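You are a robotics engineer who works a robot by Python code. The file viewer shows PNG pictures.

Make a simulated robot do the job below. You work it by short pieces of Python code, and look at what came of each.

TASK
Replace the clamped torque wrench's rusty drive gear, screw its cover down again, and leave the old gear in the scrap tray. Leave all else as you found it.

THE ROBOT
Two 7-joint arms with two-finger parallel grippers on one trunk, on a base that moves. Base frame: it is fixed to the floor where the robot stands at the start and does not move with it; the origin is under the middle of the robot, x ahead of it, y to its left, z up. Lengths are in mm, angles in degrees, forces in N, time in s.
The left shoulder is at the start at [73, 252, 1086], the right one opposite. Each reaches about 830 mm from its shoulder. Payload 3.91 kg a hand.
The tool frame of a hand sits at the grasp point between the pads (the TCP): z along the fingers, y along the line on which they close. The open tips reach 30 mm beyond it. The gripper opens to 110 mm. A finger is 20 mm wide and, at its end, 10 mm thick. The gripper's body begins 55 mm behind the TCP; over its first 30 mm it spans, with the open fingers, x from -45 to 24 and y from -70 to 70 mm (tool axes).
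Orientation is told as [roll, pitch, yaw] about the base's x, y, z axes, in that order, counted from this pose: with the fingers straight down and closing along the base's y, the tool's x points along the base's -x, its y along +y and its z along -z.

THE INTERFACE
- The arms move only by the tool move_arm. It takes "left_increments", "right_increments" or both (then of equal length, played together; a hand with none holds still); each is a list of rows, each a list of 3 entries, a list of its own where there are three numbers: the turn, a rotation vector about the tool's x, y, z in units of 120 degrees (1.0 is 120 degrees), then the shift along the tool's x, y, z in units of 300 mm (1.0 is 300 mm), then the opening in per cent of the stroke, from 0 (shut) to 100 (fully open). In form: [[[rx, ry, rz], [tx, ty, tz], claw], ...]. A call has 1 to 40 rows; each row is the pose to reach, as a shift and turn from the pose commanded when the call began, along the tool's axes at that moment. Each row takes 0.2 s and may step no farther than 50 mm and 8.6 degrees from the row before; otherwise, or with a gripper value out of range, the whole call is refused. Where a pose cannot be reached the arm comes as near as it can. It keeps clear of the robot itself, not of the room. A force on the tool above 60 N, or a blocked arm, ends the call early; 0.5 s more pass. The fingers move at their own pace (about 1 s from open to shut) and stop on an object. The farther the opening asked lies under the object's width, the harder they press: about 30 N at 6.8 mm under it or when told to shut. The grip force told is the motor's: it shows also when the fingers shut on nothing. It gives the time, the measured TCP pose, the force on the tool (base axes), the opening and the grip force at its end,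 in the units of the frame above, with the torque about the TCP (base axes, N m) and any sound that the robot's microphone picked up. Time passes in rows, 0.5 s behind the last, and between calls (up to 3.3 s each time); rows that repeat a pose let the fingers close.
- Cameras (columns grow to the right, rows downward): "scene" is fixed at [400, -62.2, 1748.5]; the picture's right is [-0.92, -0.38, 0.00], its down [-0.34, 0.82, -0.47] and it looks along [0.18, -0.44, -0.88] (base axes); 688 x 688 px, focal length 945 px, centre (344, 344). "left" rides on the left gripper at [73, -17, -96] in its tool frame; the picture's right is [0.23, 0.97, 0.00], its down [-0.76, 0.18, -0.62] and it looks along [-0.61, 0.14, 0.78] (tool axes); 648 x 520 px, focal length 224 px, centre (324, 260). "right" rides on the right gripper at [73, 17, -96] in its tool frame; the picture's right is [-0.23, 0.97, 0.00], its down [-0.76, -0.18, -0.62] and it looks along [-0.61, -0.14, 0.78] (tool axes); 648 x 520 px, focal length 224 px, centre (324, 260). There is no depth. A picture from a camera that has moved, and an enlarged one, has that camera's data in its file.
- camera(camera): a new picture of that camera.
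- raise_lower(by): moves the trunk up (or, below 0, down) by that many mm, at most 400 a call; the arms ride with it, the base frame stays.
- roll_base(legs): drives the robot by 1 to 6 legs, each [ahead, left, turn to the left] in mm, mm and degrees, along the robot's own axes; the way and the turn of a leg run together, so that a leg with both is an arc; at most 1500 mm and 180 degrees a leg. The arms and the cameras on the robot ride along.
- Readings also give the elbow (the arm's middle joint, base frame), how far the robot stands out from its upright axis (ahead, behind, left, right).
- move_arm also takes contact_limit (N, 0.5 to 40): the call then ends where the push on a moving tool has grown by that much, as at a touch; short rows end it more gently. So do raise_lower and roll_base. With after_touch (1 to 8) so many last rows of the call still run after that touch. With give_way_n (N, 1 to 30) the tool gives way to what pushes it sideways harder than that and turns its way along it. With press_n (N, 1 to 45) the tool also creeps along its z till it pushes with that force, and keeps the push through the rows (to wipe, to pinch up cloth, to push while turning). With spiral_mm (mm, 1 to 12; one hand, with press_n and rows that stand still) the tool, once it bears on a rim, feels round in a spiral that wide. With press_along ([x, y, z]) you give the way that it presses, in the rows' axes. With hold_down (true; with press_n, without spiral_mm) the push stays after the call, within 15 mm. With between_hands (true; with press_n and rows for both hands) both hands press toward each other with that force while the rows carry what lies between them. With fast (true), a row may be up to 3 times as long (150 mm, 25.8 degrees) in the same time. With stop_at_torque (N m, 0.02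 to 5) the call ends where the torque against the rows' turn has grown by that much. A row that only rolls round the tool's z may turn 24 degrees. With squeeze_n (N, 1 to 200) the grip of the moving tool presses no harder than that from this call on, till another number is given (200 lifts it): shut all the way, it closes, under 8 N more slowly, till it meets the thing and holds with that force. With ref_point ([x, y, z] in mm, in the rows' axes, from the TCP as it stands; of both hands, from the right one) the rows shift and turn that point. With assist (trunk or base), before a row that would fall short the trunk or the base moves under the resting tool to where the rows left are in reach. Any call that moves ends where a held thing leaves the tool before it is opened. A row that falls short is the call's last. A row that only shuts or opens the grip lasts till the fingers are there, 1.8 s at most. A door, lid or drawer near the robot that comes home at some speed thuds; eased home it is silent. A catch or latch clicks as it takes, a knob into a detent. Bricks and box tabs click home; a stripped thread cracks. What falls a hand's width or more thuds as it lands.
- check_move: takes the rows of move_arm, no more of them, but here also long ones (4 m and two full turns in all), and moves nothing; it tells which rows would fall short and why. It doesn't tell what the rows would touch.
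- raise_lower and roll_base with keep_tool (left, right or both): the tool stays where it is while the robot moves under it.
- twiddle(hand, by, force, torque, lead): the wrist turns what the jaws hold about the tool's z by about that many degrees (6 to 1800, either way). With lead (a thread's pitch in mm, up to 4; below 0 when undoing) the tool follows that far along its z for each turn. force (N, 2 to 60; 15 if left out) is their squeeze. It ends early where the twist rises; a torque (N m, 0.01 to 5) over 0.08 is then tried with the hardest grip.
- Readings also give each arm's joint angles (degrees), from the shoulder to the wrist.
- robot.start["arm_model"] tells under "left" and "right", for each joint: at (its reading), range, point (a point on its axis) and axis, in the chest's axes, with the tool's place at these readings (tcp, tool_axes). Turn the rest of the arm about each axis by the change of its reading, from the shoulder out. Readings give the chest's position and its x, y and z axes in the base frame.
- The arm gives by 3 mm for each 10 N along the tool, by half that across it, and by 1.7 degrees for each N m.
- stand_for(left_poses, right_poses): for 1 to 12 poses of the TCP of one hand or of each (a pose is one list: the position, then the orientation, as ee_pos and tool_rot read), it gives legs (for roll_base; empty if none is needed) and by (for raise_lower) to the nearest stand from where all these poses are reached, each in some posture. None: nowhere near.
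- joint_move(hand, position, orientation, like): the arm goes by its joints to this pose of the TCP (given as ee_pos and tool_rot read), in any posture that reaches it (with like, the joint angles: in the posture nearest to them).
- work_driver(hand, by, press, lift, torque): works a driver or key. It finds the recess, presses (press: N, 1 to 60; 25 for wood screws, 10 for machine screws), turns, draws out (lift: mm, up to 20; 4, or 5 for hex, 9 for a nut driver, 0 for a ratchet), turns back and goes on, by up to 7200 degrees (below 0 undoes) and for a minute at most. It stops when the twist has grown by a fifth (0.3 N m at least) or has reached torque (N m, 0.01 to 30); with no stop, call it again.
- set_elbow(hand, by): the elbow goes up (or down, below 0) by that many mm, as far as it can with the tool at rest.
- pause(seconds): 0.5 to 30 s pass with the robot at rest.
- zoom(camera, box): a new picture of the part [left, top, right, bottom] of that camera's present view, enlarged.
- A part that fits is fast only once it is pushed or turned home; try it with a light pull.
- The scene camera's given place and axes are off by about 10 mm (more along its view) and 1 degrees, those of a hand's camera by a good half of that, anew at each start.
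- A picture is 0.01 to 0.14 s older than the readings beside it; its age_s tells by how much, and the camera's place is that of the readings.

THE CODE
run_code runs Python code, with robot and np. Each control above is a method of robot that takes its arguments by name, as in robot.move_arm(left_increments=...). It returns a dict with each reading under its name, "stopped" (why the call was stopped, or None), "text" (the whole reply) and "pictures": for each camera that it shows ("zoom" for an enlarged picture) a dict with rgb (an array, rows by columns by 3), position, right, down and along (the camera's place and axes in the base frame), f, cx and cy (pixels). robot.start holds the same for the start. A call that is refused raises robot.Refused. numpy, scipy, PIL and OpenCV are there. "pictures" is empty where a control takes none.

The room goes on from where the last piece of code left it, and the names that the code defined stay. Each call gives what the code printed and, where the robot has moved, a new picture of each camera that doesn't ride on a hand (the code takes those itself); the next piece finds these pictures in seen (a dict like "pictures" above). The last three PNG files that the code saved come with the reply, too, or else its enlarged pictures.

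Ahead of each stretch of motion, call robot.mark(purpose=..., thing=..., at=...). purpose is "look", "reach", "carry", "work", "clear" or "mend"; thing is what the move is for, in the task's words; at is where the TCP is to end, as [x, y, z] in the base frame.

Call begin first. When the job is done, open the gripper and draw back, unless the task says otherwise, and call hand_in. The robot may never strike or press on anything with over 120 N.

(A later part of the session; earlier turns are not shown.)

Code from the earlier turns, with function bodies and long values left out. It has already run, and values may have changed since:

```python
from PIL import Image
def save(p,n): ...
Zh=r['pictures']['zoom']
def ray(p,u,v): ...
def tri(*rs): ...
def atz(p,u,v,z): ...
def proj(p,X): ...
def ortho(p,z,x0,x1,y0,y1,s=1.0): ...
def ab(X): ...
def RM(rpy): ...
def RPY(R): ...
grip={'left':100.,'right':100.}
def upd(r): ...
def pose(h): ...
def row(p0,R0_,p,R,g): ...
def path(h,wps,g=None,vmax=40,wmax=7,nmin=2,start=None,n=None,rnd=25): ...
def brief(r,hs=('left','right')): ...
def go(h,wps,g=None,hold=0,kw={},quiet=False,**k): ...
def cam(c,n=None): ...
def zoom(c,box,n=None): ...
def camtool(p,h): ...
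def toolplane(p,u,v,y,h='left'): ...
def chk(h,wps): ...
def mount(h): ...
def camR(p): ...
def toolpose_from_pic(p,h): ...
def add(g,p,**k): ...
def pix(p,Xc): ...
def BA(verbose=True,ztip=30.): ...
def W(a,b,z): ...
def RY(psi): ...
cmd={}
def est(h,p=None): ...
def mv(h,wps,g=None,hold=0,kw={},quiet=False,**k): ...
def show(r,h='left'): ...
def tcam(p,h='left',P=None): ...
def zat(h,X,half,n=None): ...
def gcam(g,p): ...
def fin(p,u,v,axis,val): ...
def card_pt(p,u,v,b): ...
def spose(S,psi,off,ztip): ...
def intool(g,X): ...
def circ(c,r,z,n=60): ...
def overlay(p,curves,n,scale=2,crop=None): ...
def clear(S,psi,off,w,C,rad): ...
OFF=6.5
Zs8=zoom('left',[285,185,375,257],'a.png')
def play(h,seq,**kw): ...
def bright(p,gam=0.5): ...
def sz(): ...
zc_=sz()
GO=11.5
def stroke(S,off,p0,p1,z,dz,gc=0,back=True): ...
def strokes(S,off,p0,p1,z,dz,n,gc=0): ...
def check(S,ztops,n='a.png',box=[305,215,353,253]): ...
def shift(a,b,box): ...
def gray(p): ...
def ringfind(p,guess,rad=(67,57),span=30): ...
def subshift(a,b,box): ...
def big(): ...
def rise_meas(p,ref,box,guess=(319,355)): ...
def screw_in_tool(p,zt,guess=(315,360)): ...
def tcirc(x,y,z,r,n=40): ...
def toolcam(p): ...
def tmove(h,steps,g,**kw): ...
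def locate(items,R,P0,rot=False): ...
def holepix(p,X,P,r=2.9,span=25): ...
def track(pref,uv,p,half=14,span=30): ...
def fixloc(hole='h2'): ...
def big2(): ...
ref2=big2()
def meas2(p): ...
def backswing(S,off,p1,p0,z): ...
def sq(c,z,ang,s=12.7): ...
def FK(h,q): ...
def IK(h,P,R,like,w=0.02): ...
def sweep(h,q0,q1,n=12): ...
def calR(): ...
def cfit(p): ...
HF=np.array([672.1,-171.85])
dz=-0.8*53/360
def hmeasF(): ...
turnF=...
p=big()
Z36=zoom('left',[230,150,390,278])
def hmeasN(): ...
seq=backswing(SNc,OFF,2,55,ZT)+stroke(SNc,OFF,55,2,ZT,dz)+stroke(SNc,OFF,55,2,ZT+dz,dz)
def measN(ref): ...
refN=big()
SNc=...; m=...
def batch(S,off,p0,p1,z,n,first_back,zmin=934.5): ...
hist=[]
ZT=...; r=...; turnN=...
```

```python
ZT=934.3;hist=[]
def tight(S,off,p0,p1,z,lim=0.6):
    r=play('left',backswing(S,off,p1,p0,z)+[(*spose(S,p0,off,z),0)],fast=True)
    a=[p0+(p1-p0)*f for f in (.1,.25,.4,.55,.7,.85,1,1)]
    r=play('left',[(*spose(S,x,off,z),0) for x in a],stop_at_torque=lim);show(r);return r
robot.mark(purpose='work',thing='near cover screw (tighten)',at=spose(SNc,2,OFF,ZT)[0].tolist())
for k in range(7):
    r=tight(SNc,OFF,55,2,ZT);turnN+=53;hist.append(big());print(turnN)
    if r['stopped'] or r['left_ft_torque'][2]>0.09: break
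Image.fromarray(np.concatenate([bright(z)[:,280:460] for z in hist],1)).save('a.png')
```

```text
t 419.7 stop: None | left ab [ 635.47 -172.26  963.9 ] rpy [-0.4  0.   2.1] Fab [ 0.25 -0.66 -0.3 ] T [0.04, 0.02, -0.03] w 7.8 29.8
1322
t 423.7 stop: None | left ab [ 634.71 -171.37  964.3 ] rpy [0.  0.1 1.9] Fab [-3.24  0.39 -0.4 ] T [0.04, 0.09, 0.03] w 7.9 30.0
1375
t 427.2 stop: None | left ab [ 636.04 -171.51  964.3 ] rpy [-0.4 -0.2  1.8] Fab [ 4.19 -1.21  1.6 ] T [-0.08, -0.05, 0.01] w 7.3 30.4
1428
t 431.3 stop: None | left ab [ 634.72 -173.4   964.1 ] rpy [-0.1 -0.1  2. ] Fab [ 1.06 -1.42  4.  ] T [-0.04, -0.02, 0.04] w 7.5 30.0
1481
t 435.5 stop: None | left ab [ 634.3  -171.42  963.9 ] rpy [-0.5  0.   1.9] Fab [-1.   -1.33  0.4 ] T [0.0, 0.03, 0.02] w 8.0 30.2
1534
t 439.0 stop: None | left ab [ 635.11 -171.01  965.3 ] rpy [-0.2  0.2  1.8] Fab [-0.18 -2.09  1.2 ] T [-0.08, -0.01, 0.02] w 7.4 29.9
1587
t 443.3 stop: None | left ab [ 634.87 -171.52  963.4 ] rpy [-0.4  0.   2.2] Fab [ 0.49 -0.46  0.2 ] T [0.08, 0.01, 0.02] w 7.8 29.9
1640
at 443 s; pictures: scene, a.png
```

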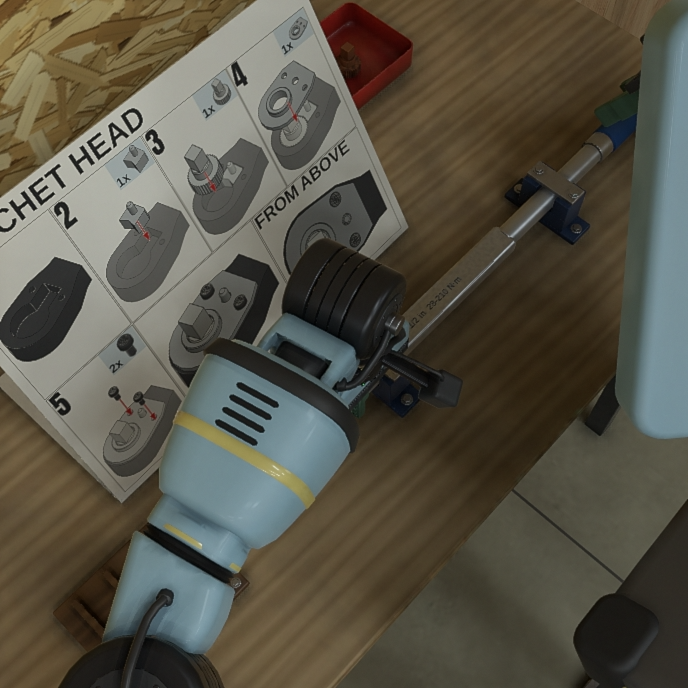

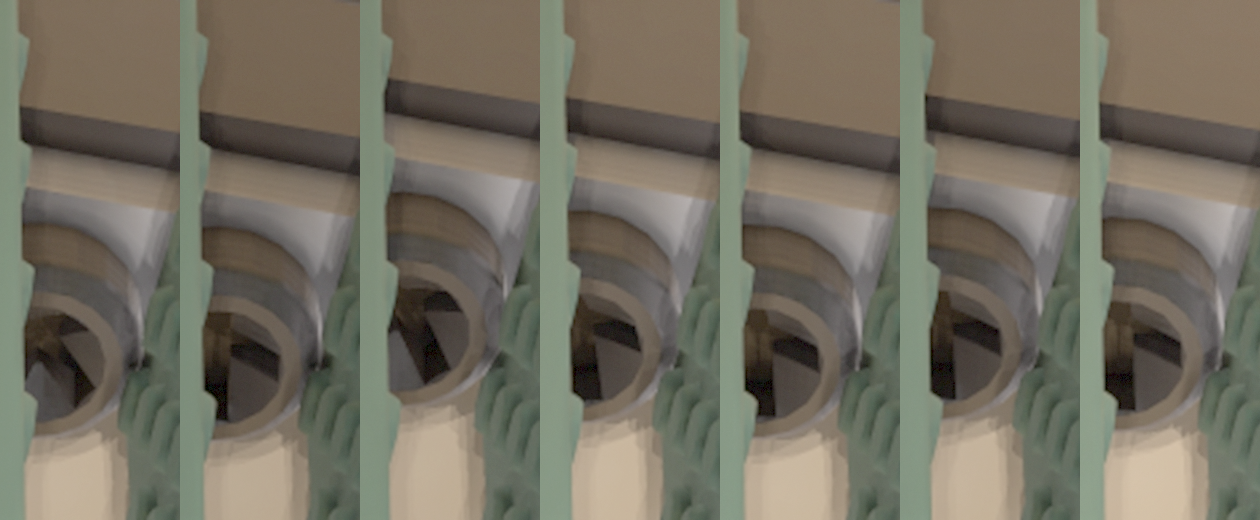

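```python
robot.mark(purpose='clear',thing='near cover screw',at=spose(SNc,2,OFF,945)[0].tolist())
r=play('left',[(*spose(SNc,2,OFF,ZT),GO)]);show(r)
z3=sz();Z37=zoom('left',[285,185,375,257])
Image.fromarray(np.concatenate([bright(z) for z in(zc_,z3)],1)).save('a.png')
Image.fromarray(np.concatenate([bright(z,.6) for z in(Zs8,Z37)],1)).save('b.png')
for a_,b_,g_ in((zc_,z3,(300,297)),):
    print(ringfind(a_,g_),ringfind(b_,g_))
print(ringfind(Zs8,(306,383),rad=(30,26),span=15),ringfind(Z37,(306,383),rad=(30,26),span=15))
print([track(Zs8,uv,Z37,16,25) for uv in [(284,171),(100,186),(24,174),(560,224)]])
```

```text
t 444.1 stop: None | left ab [ 634.87 -171.52  963.4 ] rpy [-0.4 -0.1  2.3] Fab [-1.25 -0.36  0.1 ] T [-0.01, -0.03, 0.01] w 13.0 0.0
(np.float32(24.2235), np.float64(297.0), np.float64(301.0)) (np.float32(24.56722), np.float64(298.0), np.float64(295.0))
(np.float32(24.983477), np.float64(303.0), np.float64(386.0)) (np.float32(25.0), np.float64(302.0), np.float64(379.0))
[(array([285.27, 164.04], dtype=float32), 0.9939689040184021), (array([101.06, 179.72], dtype=float32), 0.9930322766304016), (array([ 25.16, 168.03], dtype=float32), 0.9911037087440491), (array([562.72, 216.1 ], dtype=float32), 0.998490035533905)]
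at 444 s; pictures: scene, a.png, b.png
```

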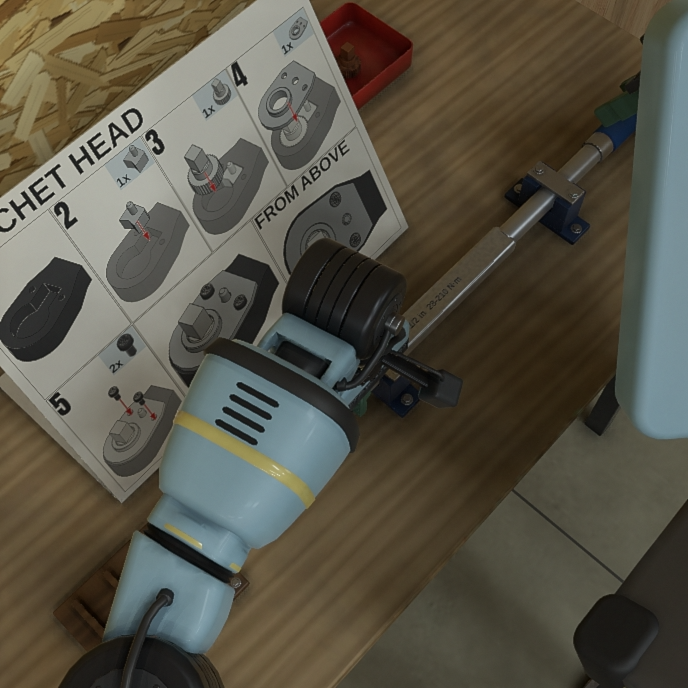

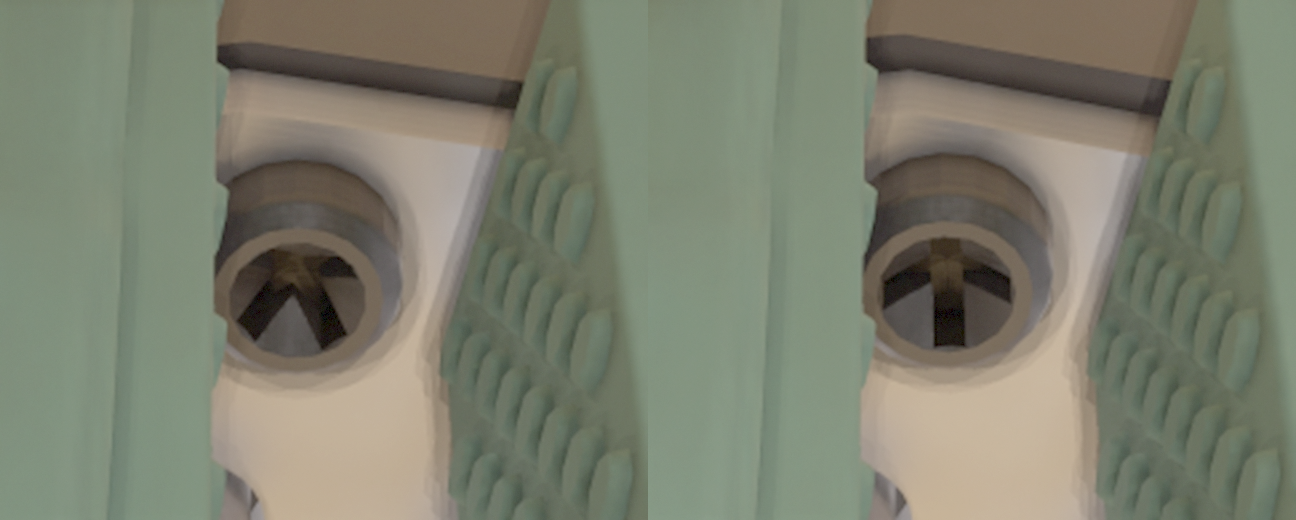

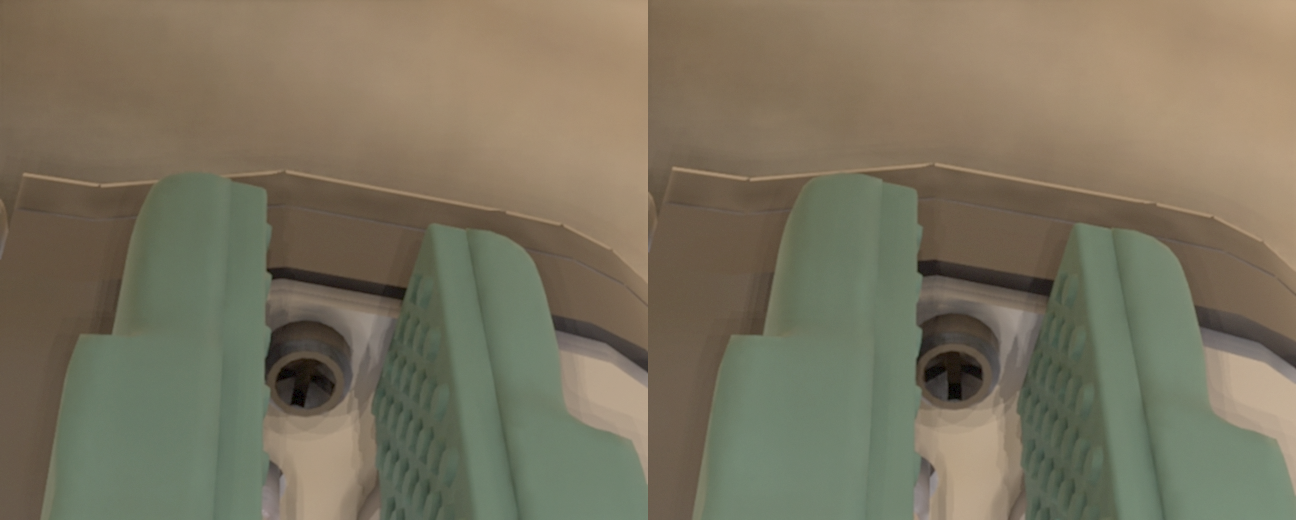

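```python
SFc=np.array([671.6,-172.7])
tg=spose(SFc,-2,-OFF,941.5)
robot.mark(purpose='reach',thing='far cover screw',at=spose(SFc,-2,-OFF,935.2)[0].tolist())
wp=[spose(SNc,2,OFF,942),(W(640,-177,976),RY(1)),(W(672,-177.5,976),RY(-1)),spose(SFc,-2,-OFF,944),tg]
r=mv('left',wp,g=GO,vmax=10)
p=big2();zz=est('left',p)[0][2]-939.3
rg=ringfind(p,proj(tcam(p,P=cmd['left']),W(*HF,939.3)),rad=(68,62),span=45);t_=fin(p,rg[1]+.5,rg[2]+.5,2,zz);print(rg,t_)
overlay(toolcam(p),[tcirc(6.5,-.1,zz,3.6)],'a.png',scale=1)
```

```text
t 446.0 stop: None | left ab [ 678.97 -172.97  971.3 ] rpy [-0.1 -0.1 -1.7] Fab [-0.02 -0.22  0.2 ] T [-0.01, 0.0, 0.01] w 13.0 0.1
(np.float32(17.573019), np.float64(358.07347916367263), np.float64(324.50201716912864)) [ 6.72  0.05 32.52]
at 446 s; pictures: scene, a.png
```

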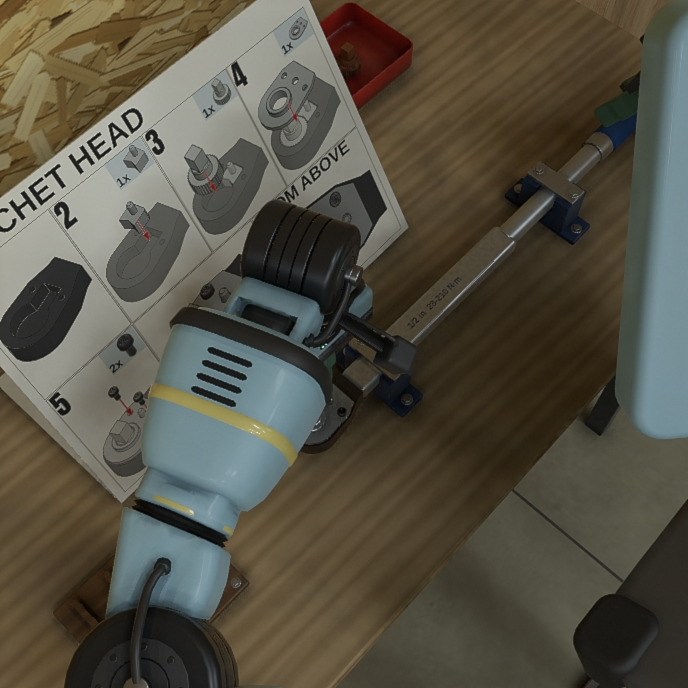

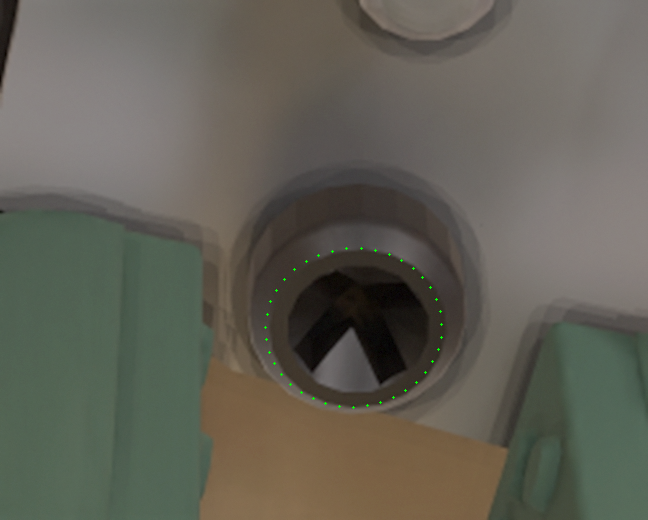

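```python
ZT=935.3
r=play('left',[(*spose(SFc,-2,-OFF,z),GO) for z in (939,936.5,ZT)],contact_limit=5);show(r)
robot.mark(purpose='work',thing='far cover screw (run in)',at=spose(SFc,-55,-OFF,934.3)[0].tolist())
hist=[]
for k in range(5):
    ZT,r=batch(SFc,-OFF,-2,-55,ZT,3,k>0,zmin=934.4);turnF+=159;print(turnF,round(ZT,2));hist.append(big2())
    if r['stopped']: break
Image.fromarray(np.concatenate([bright(z)[:,230:490] for z in hist],1)).save('a.png')
```

```text
t 447.0 stop: None | left ab [ 678.83 -172.6   963.6 ] rpy [-0.1 -0.2 -1.6] Fab [0.56 0.21 0.4 ] T [0.01, 0.0, 0.01] w 13.0 0.1
t 455.0 stop: None | left ab [ 675.72 -177.39  964.8 ] rpy [ -0.2   0.  -54.8] Fab [-0.13 -0.8   0.3 ] T [0.0, 0.05, 0.01] w 7.9 30.5
635 934.95
t 463.8 stop: None | left ab [ 675.6  -177.65  963.7 ] rpy [ -0.1  -0.3 -55. ] Fab [ 2.87 -1.38 -0.4 ] T [-0.06, -0.03, 0.02] w 8.0 30.1
794 934.59
t 472.6 stop: None | left ab [ 675.53 -177.46  963.6 ] rpy [ -0.2   0.  -54.8] Fab [-1.33 -0.71  0.8 ] T [0.04, 0.01, 0.05] w 8.0 30.3
953 934.4
t 482.1 stop: None | left ab [ 675.46 -177.28  963.7 ] rpy [ -0.4  -0.2 -54.8] Fab [ 0.23 -0.34 -1.9 ] T [-0.02, -0.03, 0.0] w 8.1 29.7
1112 934.4
t 491.4 stop: None | left ab [ 676.46 -177.97  964.1 ] rpy [ -0.   -0.1 -54.9] Fab [ 0.8  -0.13  2.2 ] T [0.03, 0.03, -0.02] w 7.4 29.8
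1271 934.4
at 491 s; pictures: scene, a.png
```

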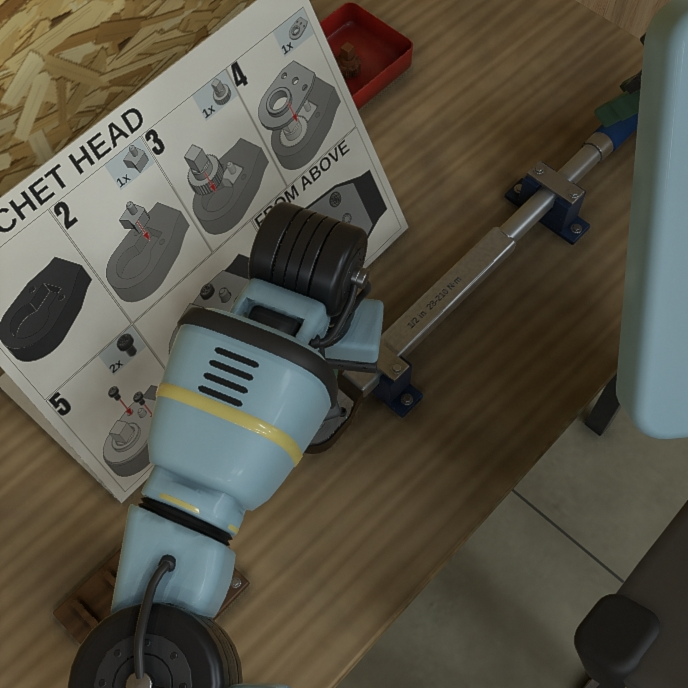

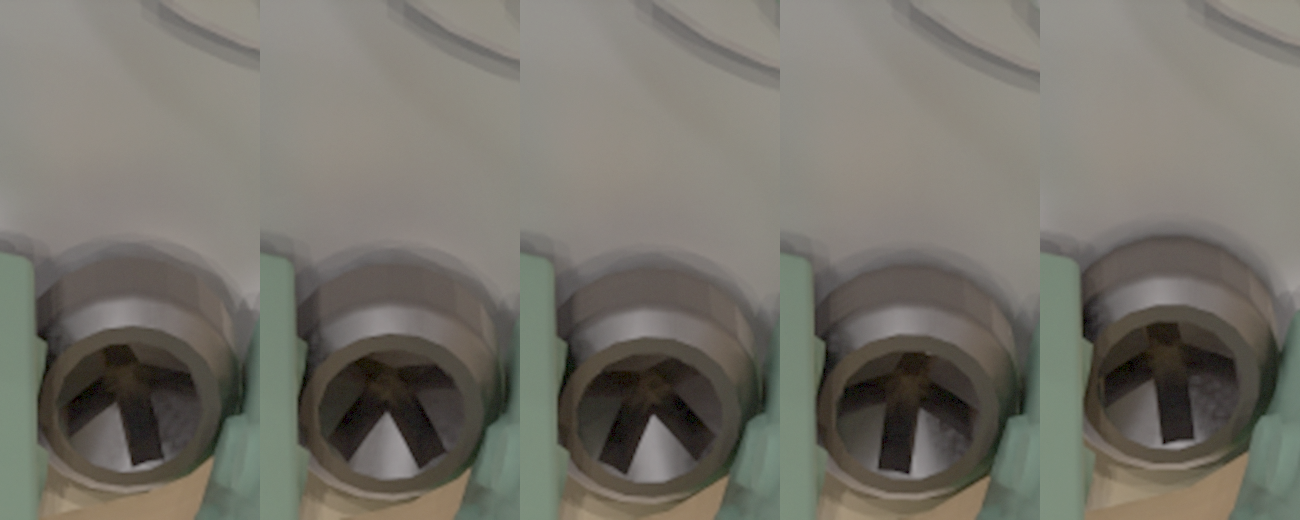

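```python
ZT=934.3;hist=[hist[-1]]
def same(a,b):
    ra=ringfind(a,(355,405),rad=(71,64),span=48);rb=ringfind(b,(355,405),rad=(71,64),span=48)
    f=lambda p,r_: gray(p)[int(r_[2])-45:int(r_[2])+45,int(r_[1])-50:int(r_[1])+50].ravel()
    return float(np.corrcoef(f(a,ra),f(b,rb))[0,1])
robot.mark(purpose='work',thing='far cover screw (tighten)',at=spose(SFc,-55,-OFF,ZT)[0].tolist())
for k in range(7):
    r=tight(SFc,-OFF,-2,-55,ZT,lim=0.12);turnF+=53;hist.append(big2());s_=same(hist[-2],hist[-1]);print(turnF,s_)
    if r['stopped'] or s_>0.85: break
Image.fromarray(np.concatenate([bright(z)[:,250:470] for z in hist],1)).save('a.png')
```

```text
t 495.2 stop: None | left ab [ 676.59 -178.03  963.  ] rpy [ -0.3  -0.4 -55.1] Fab [-0.27 -2.98 -0.5 ] T [-0.03, 0.01, 0.02] w 8.0 29.9
1324 0.3494318928417803
t 498.9 stop: None | left ab [ 677.86 -177.13  962.5 ] rpy [ -0.3  -0.3 -54.8] Fab [-0.3  -0.33  0.4 ] T [-0.02, -0.01, 0.0] w 8.0 29.8
1377 -0.029883325497000245
t 503.2 stop: None | left ab [ 676.3  -177.82  963.9 ] rpy [ -0.4  -0.3 -54.8] Fab [-2.1  -2.39  0.6 ] T [-0.02, 0.03, 0.06] w 8.0 29.9
1430 -0.1106131576582243
t 507.4 stop: None | left ab [ 675.94 -177.42  965.5 ] rpy [ -0.1  -0.3 -54.8] Fab [-0.88 -1.08  2.5 ] T [0.01, 0.03, 0.0] w 7.4 29.6
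1483 0.672669016575751
t 511.8 stop: None | left ab [ 676.61 -176.63  963.5 ] rpy [  0.   -0.2 -54.9] Fab [ 0.12  0.26 -0.6 ] T [0.01, 0.02, 0.04] w 7.1 29.8
1536 0.3493814340981993
t 516.0 stop: None | left ab [ 676.34 -177.05  963.5 ] rpy [ -0.4  -0.3 -54.8] Fab [-1.24 -2.39 -0.1 ] T [-0.03, 0.02, 0.07] w 7.8 29.3
1589 0.9536939354773732
at 516 s; pictures: scene, a.png
```

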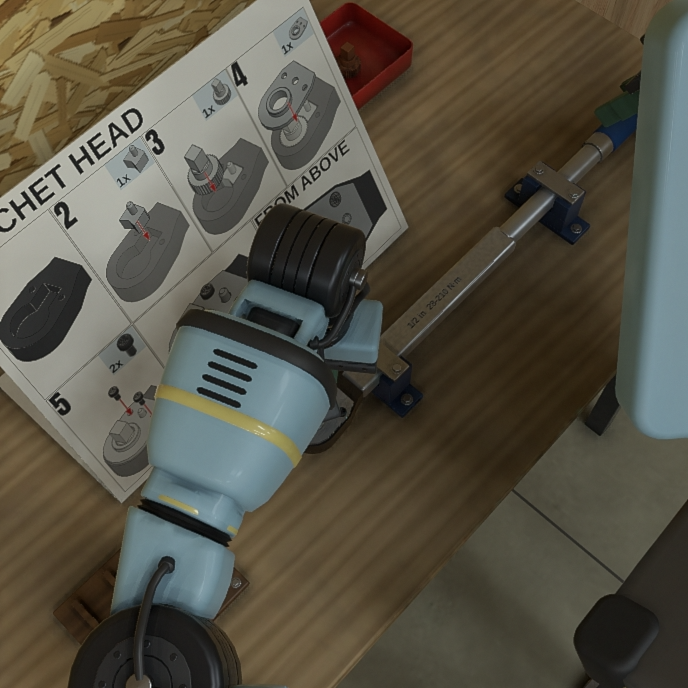

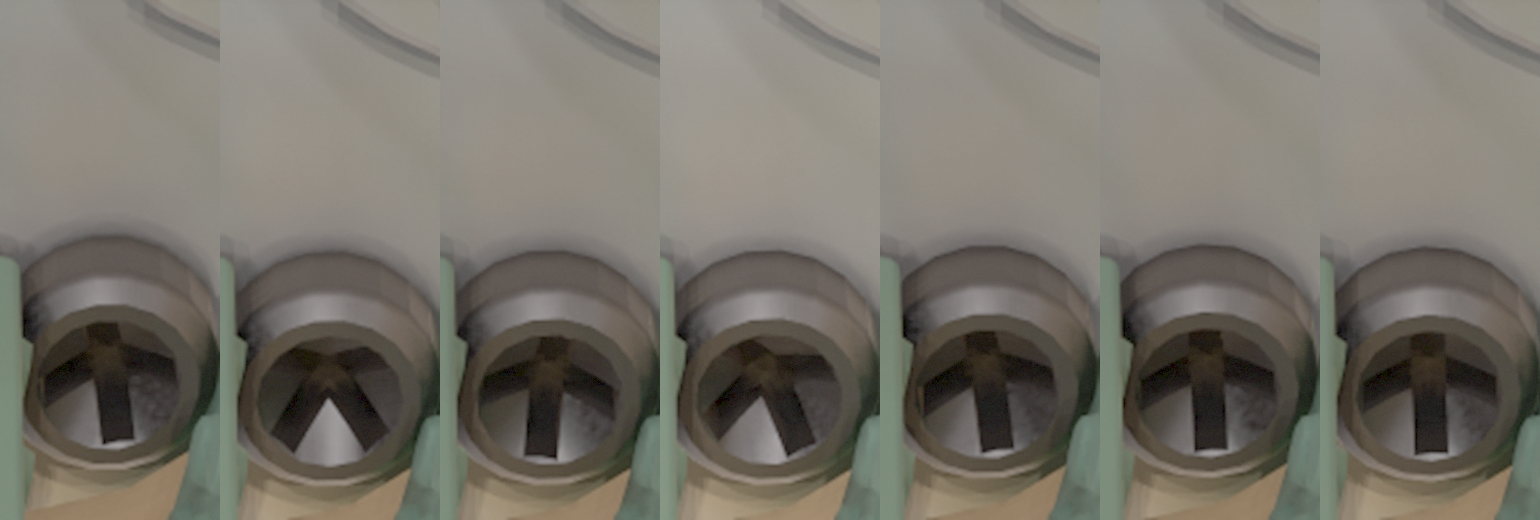

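```python
end=W(560,40,1080)
robot.mark(purpose='clear',thing='torque wrench',at=end.tolist())
r=play('left',[(*spose(SFc,-55,-OFF,ZT),GO)]);show(r)
pend=big2()
P,R=cmd['left'];c=ab(P)
wp=[(W(c[0],c[1],1000),R),(W(c[0]-20,c[1]+25,1040),RY(-45)),(end,RY(0))]
rows=path('left',wp,g=100,vmax=30,start=cmd['left'])
for i in range(3): rows[i][2]=GO
r=upd(robot.move_arm(left_increments=rows));cmd['left']=wp[-1];grip['left']=100;show(r)
Zend=zoom('scene',[265,345,385,465])
Image.fromarray(np.concatenate([bright(Zh,.7),bright(Zend,.7)],1)).save('a.png')
Image.fromarray(np.concatenate([bright(ref2,.5),bright(pend,.5)],1)).save('b.png')
print([track(Zh,uv,Zend,hf,8) for uv,hf in [((303,265),34),((441,384),34),((565,255),30),((445,165),20)]])
zoom('scene',[300,0,420,120],'c.png')
```

```text
t 516.6 stop: None | left ab [ 677.78 -177.48  963.2 ] rpy [  0.1  -0.2 -54.7] Fab [-0.28 -0.11 -0.2 ] T [0.0, 0.02, 0.0] w 12.9 0.0
t 519.5 stop: None | left ab [ 561.04   41.08 1080.  ] rpy [ 0.1 -0.1 -0. ] Fab [ 0.18  0.39 -0.1 ] T [0.02, -0.01, 0.02] w 110.0 0.1
[(array([303.44, 265.16], dtype=float32), 0.9270206689834595), (array([440.26, 383.89], dtype=float32), 0.9441744089126587), (array([562.88, 257.7 ], dtype=float32), 0.926323413848877), (array([445.04, 164.89], dtype=float32), 0.9965258240699768)]
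at 519 s; pictures: scene, a.png, b.png, c.png
```

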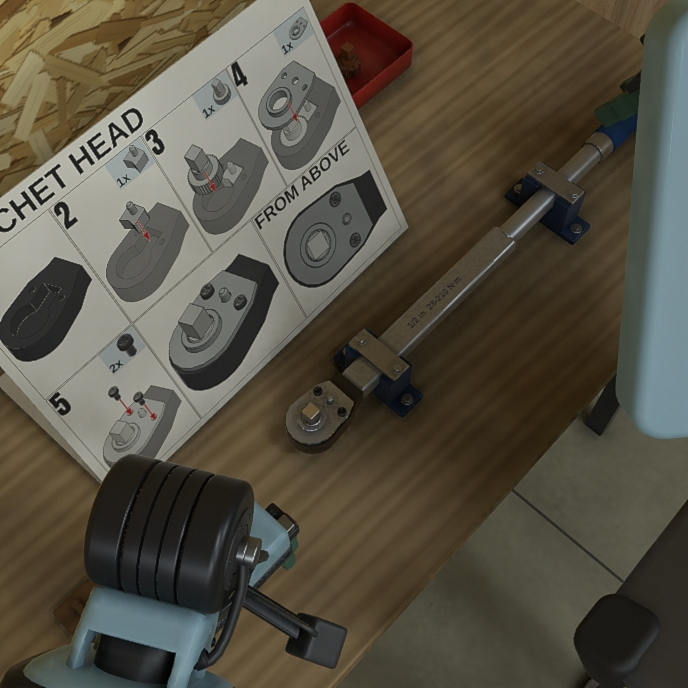

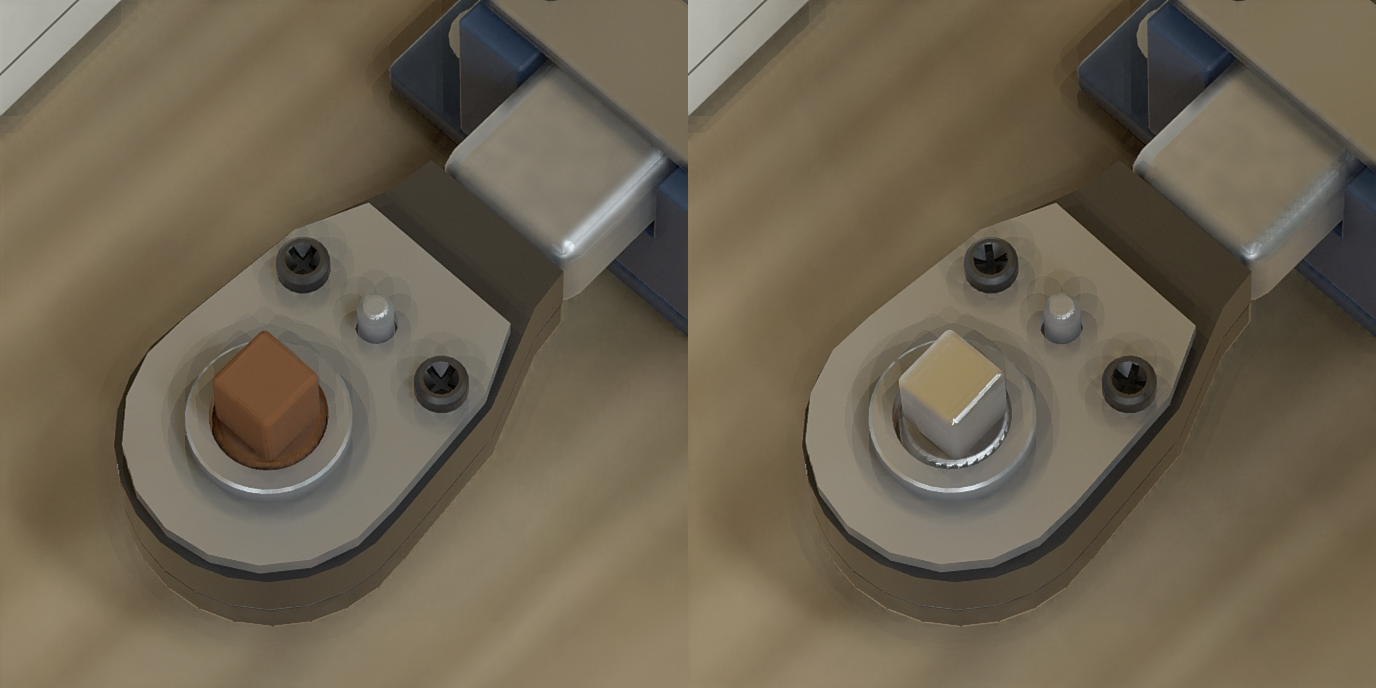

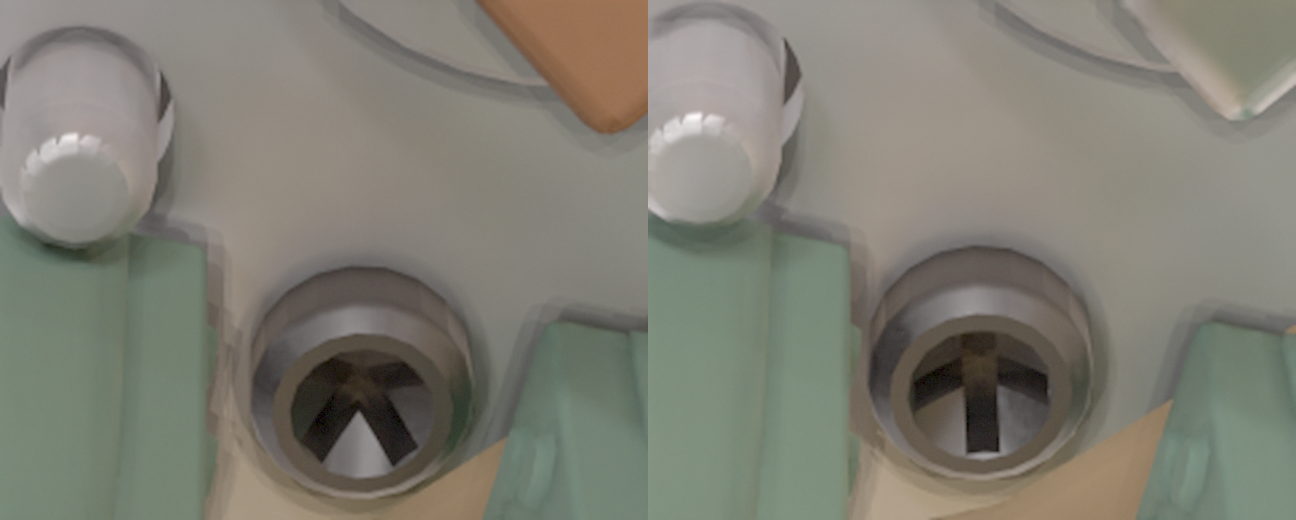

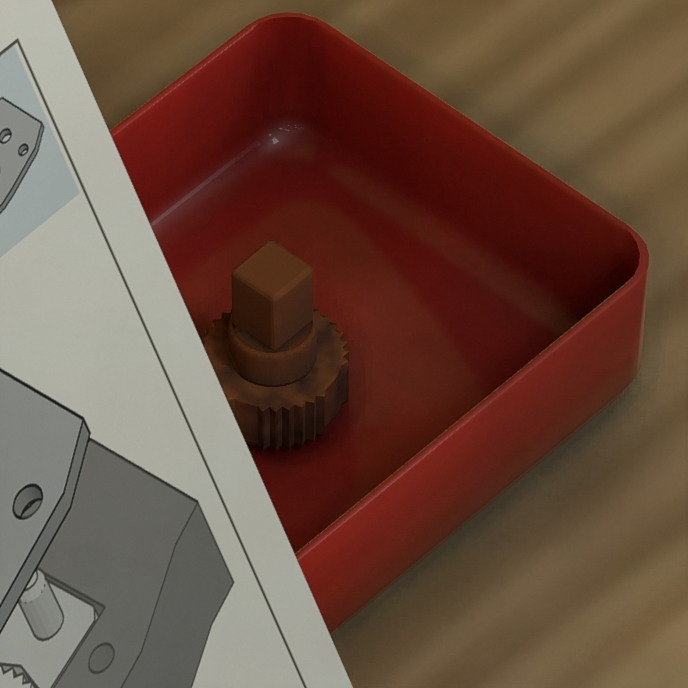

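Request:
hand_in()

```text
Handed in.
```

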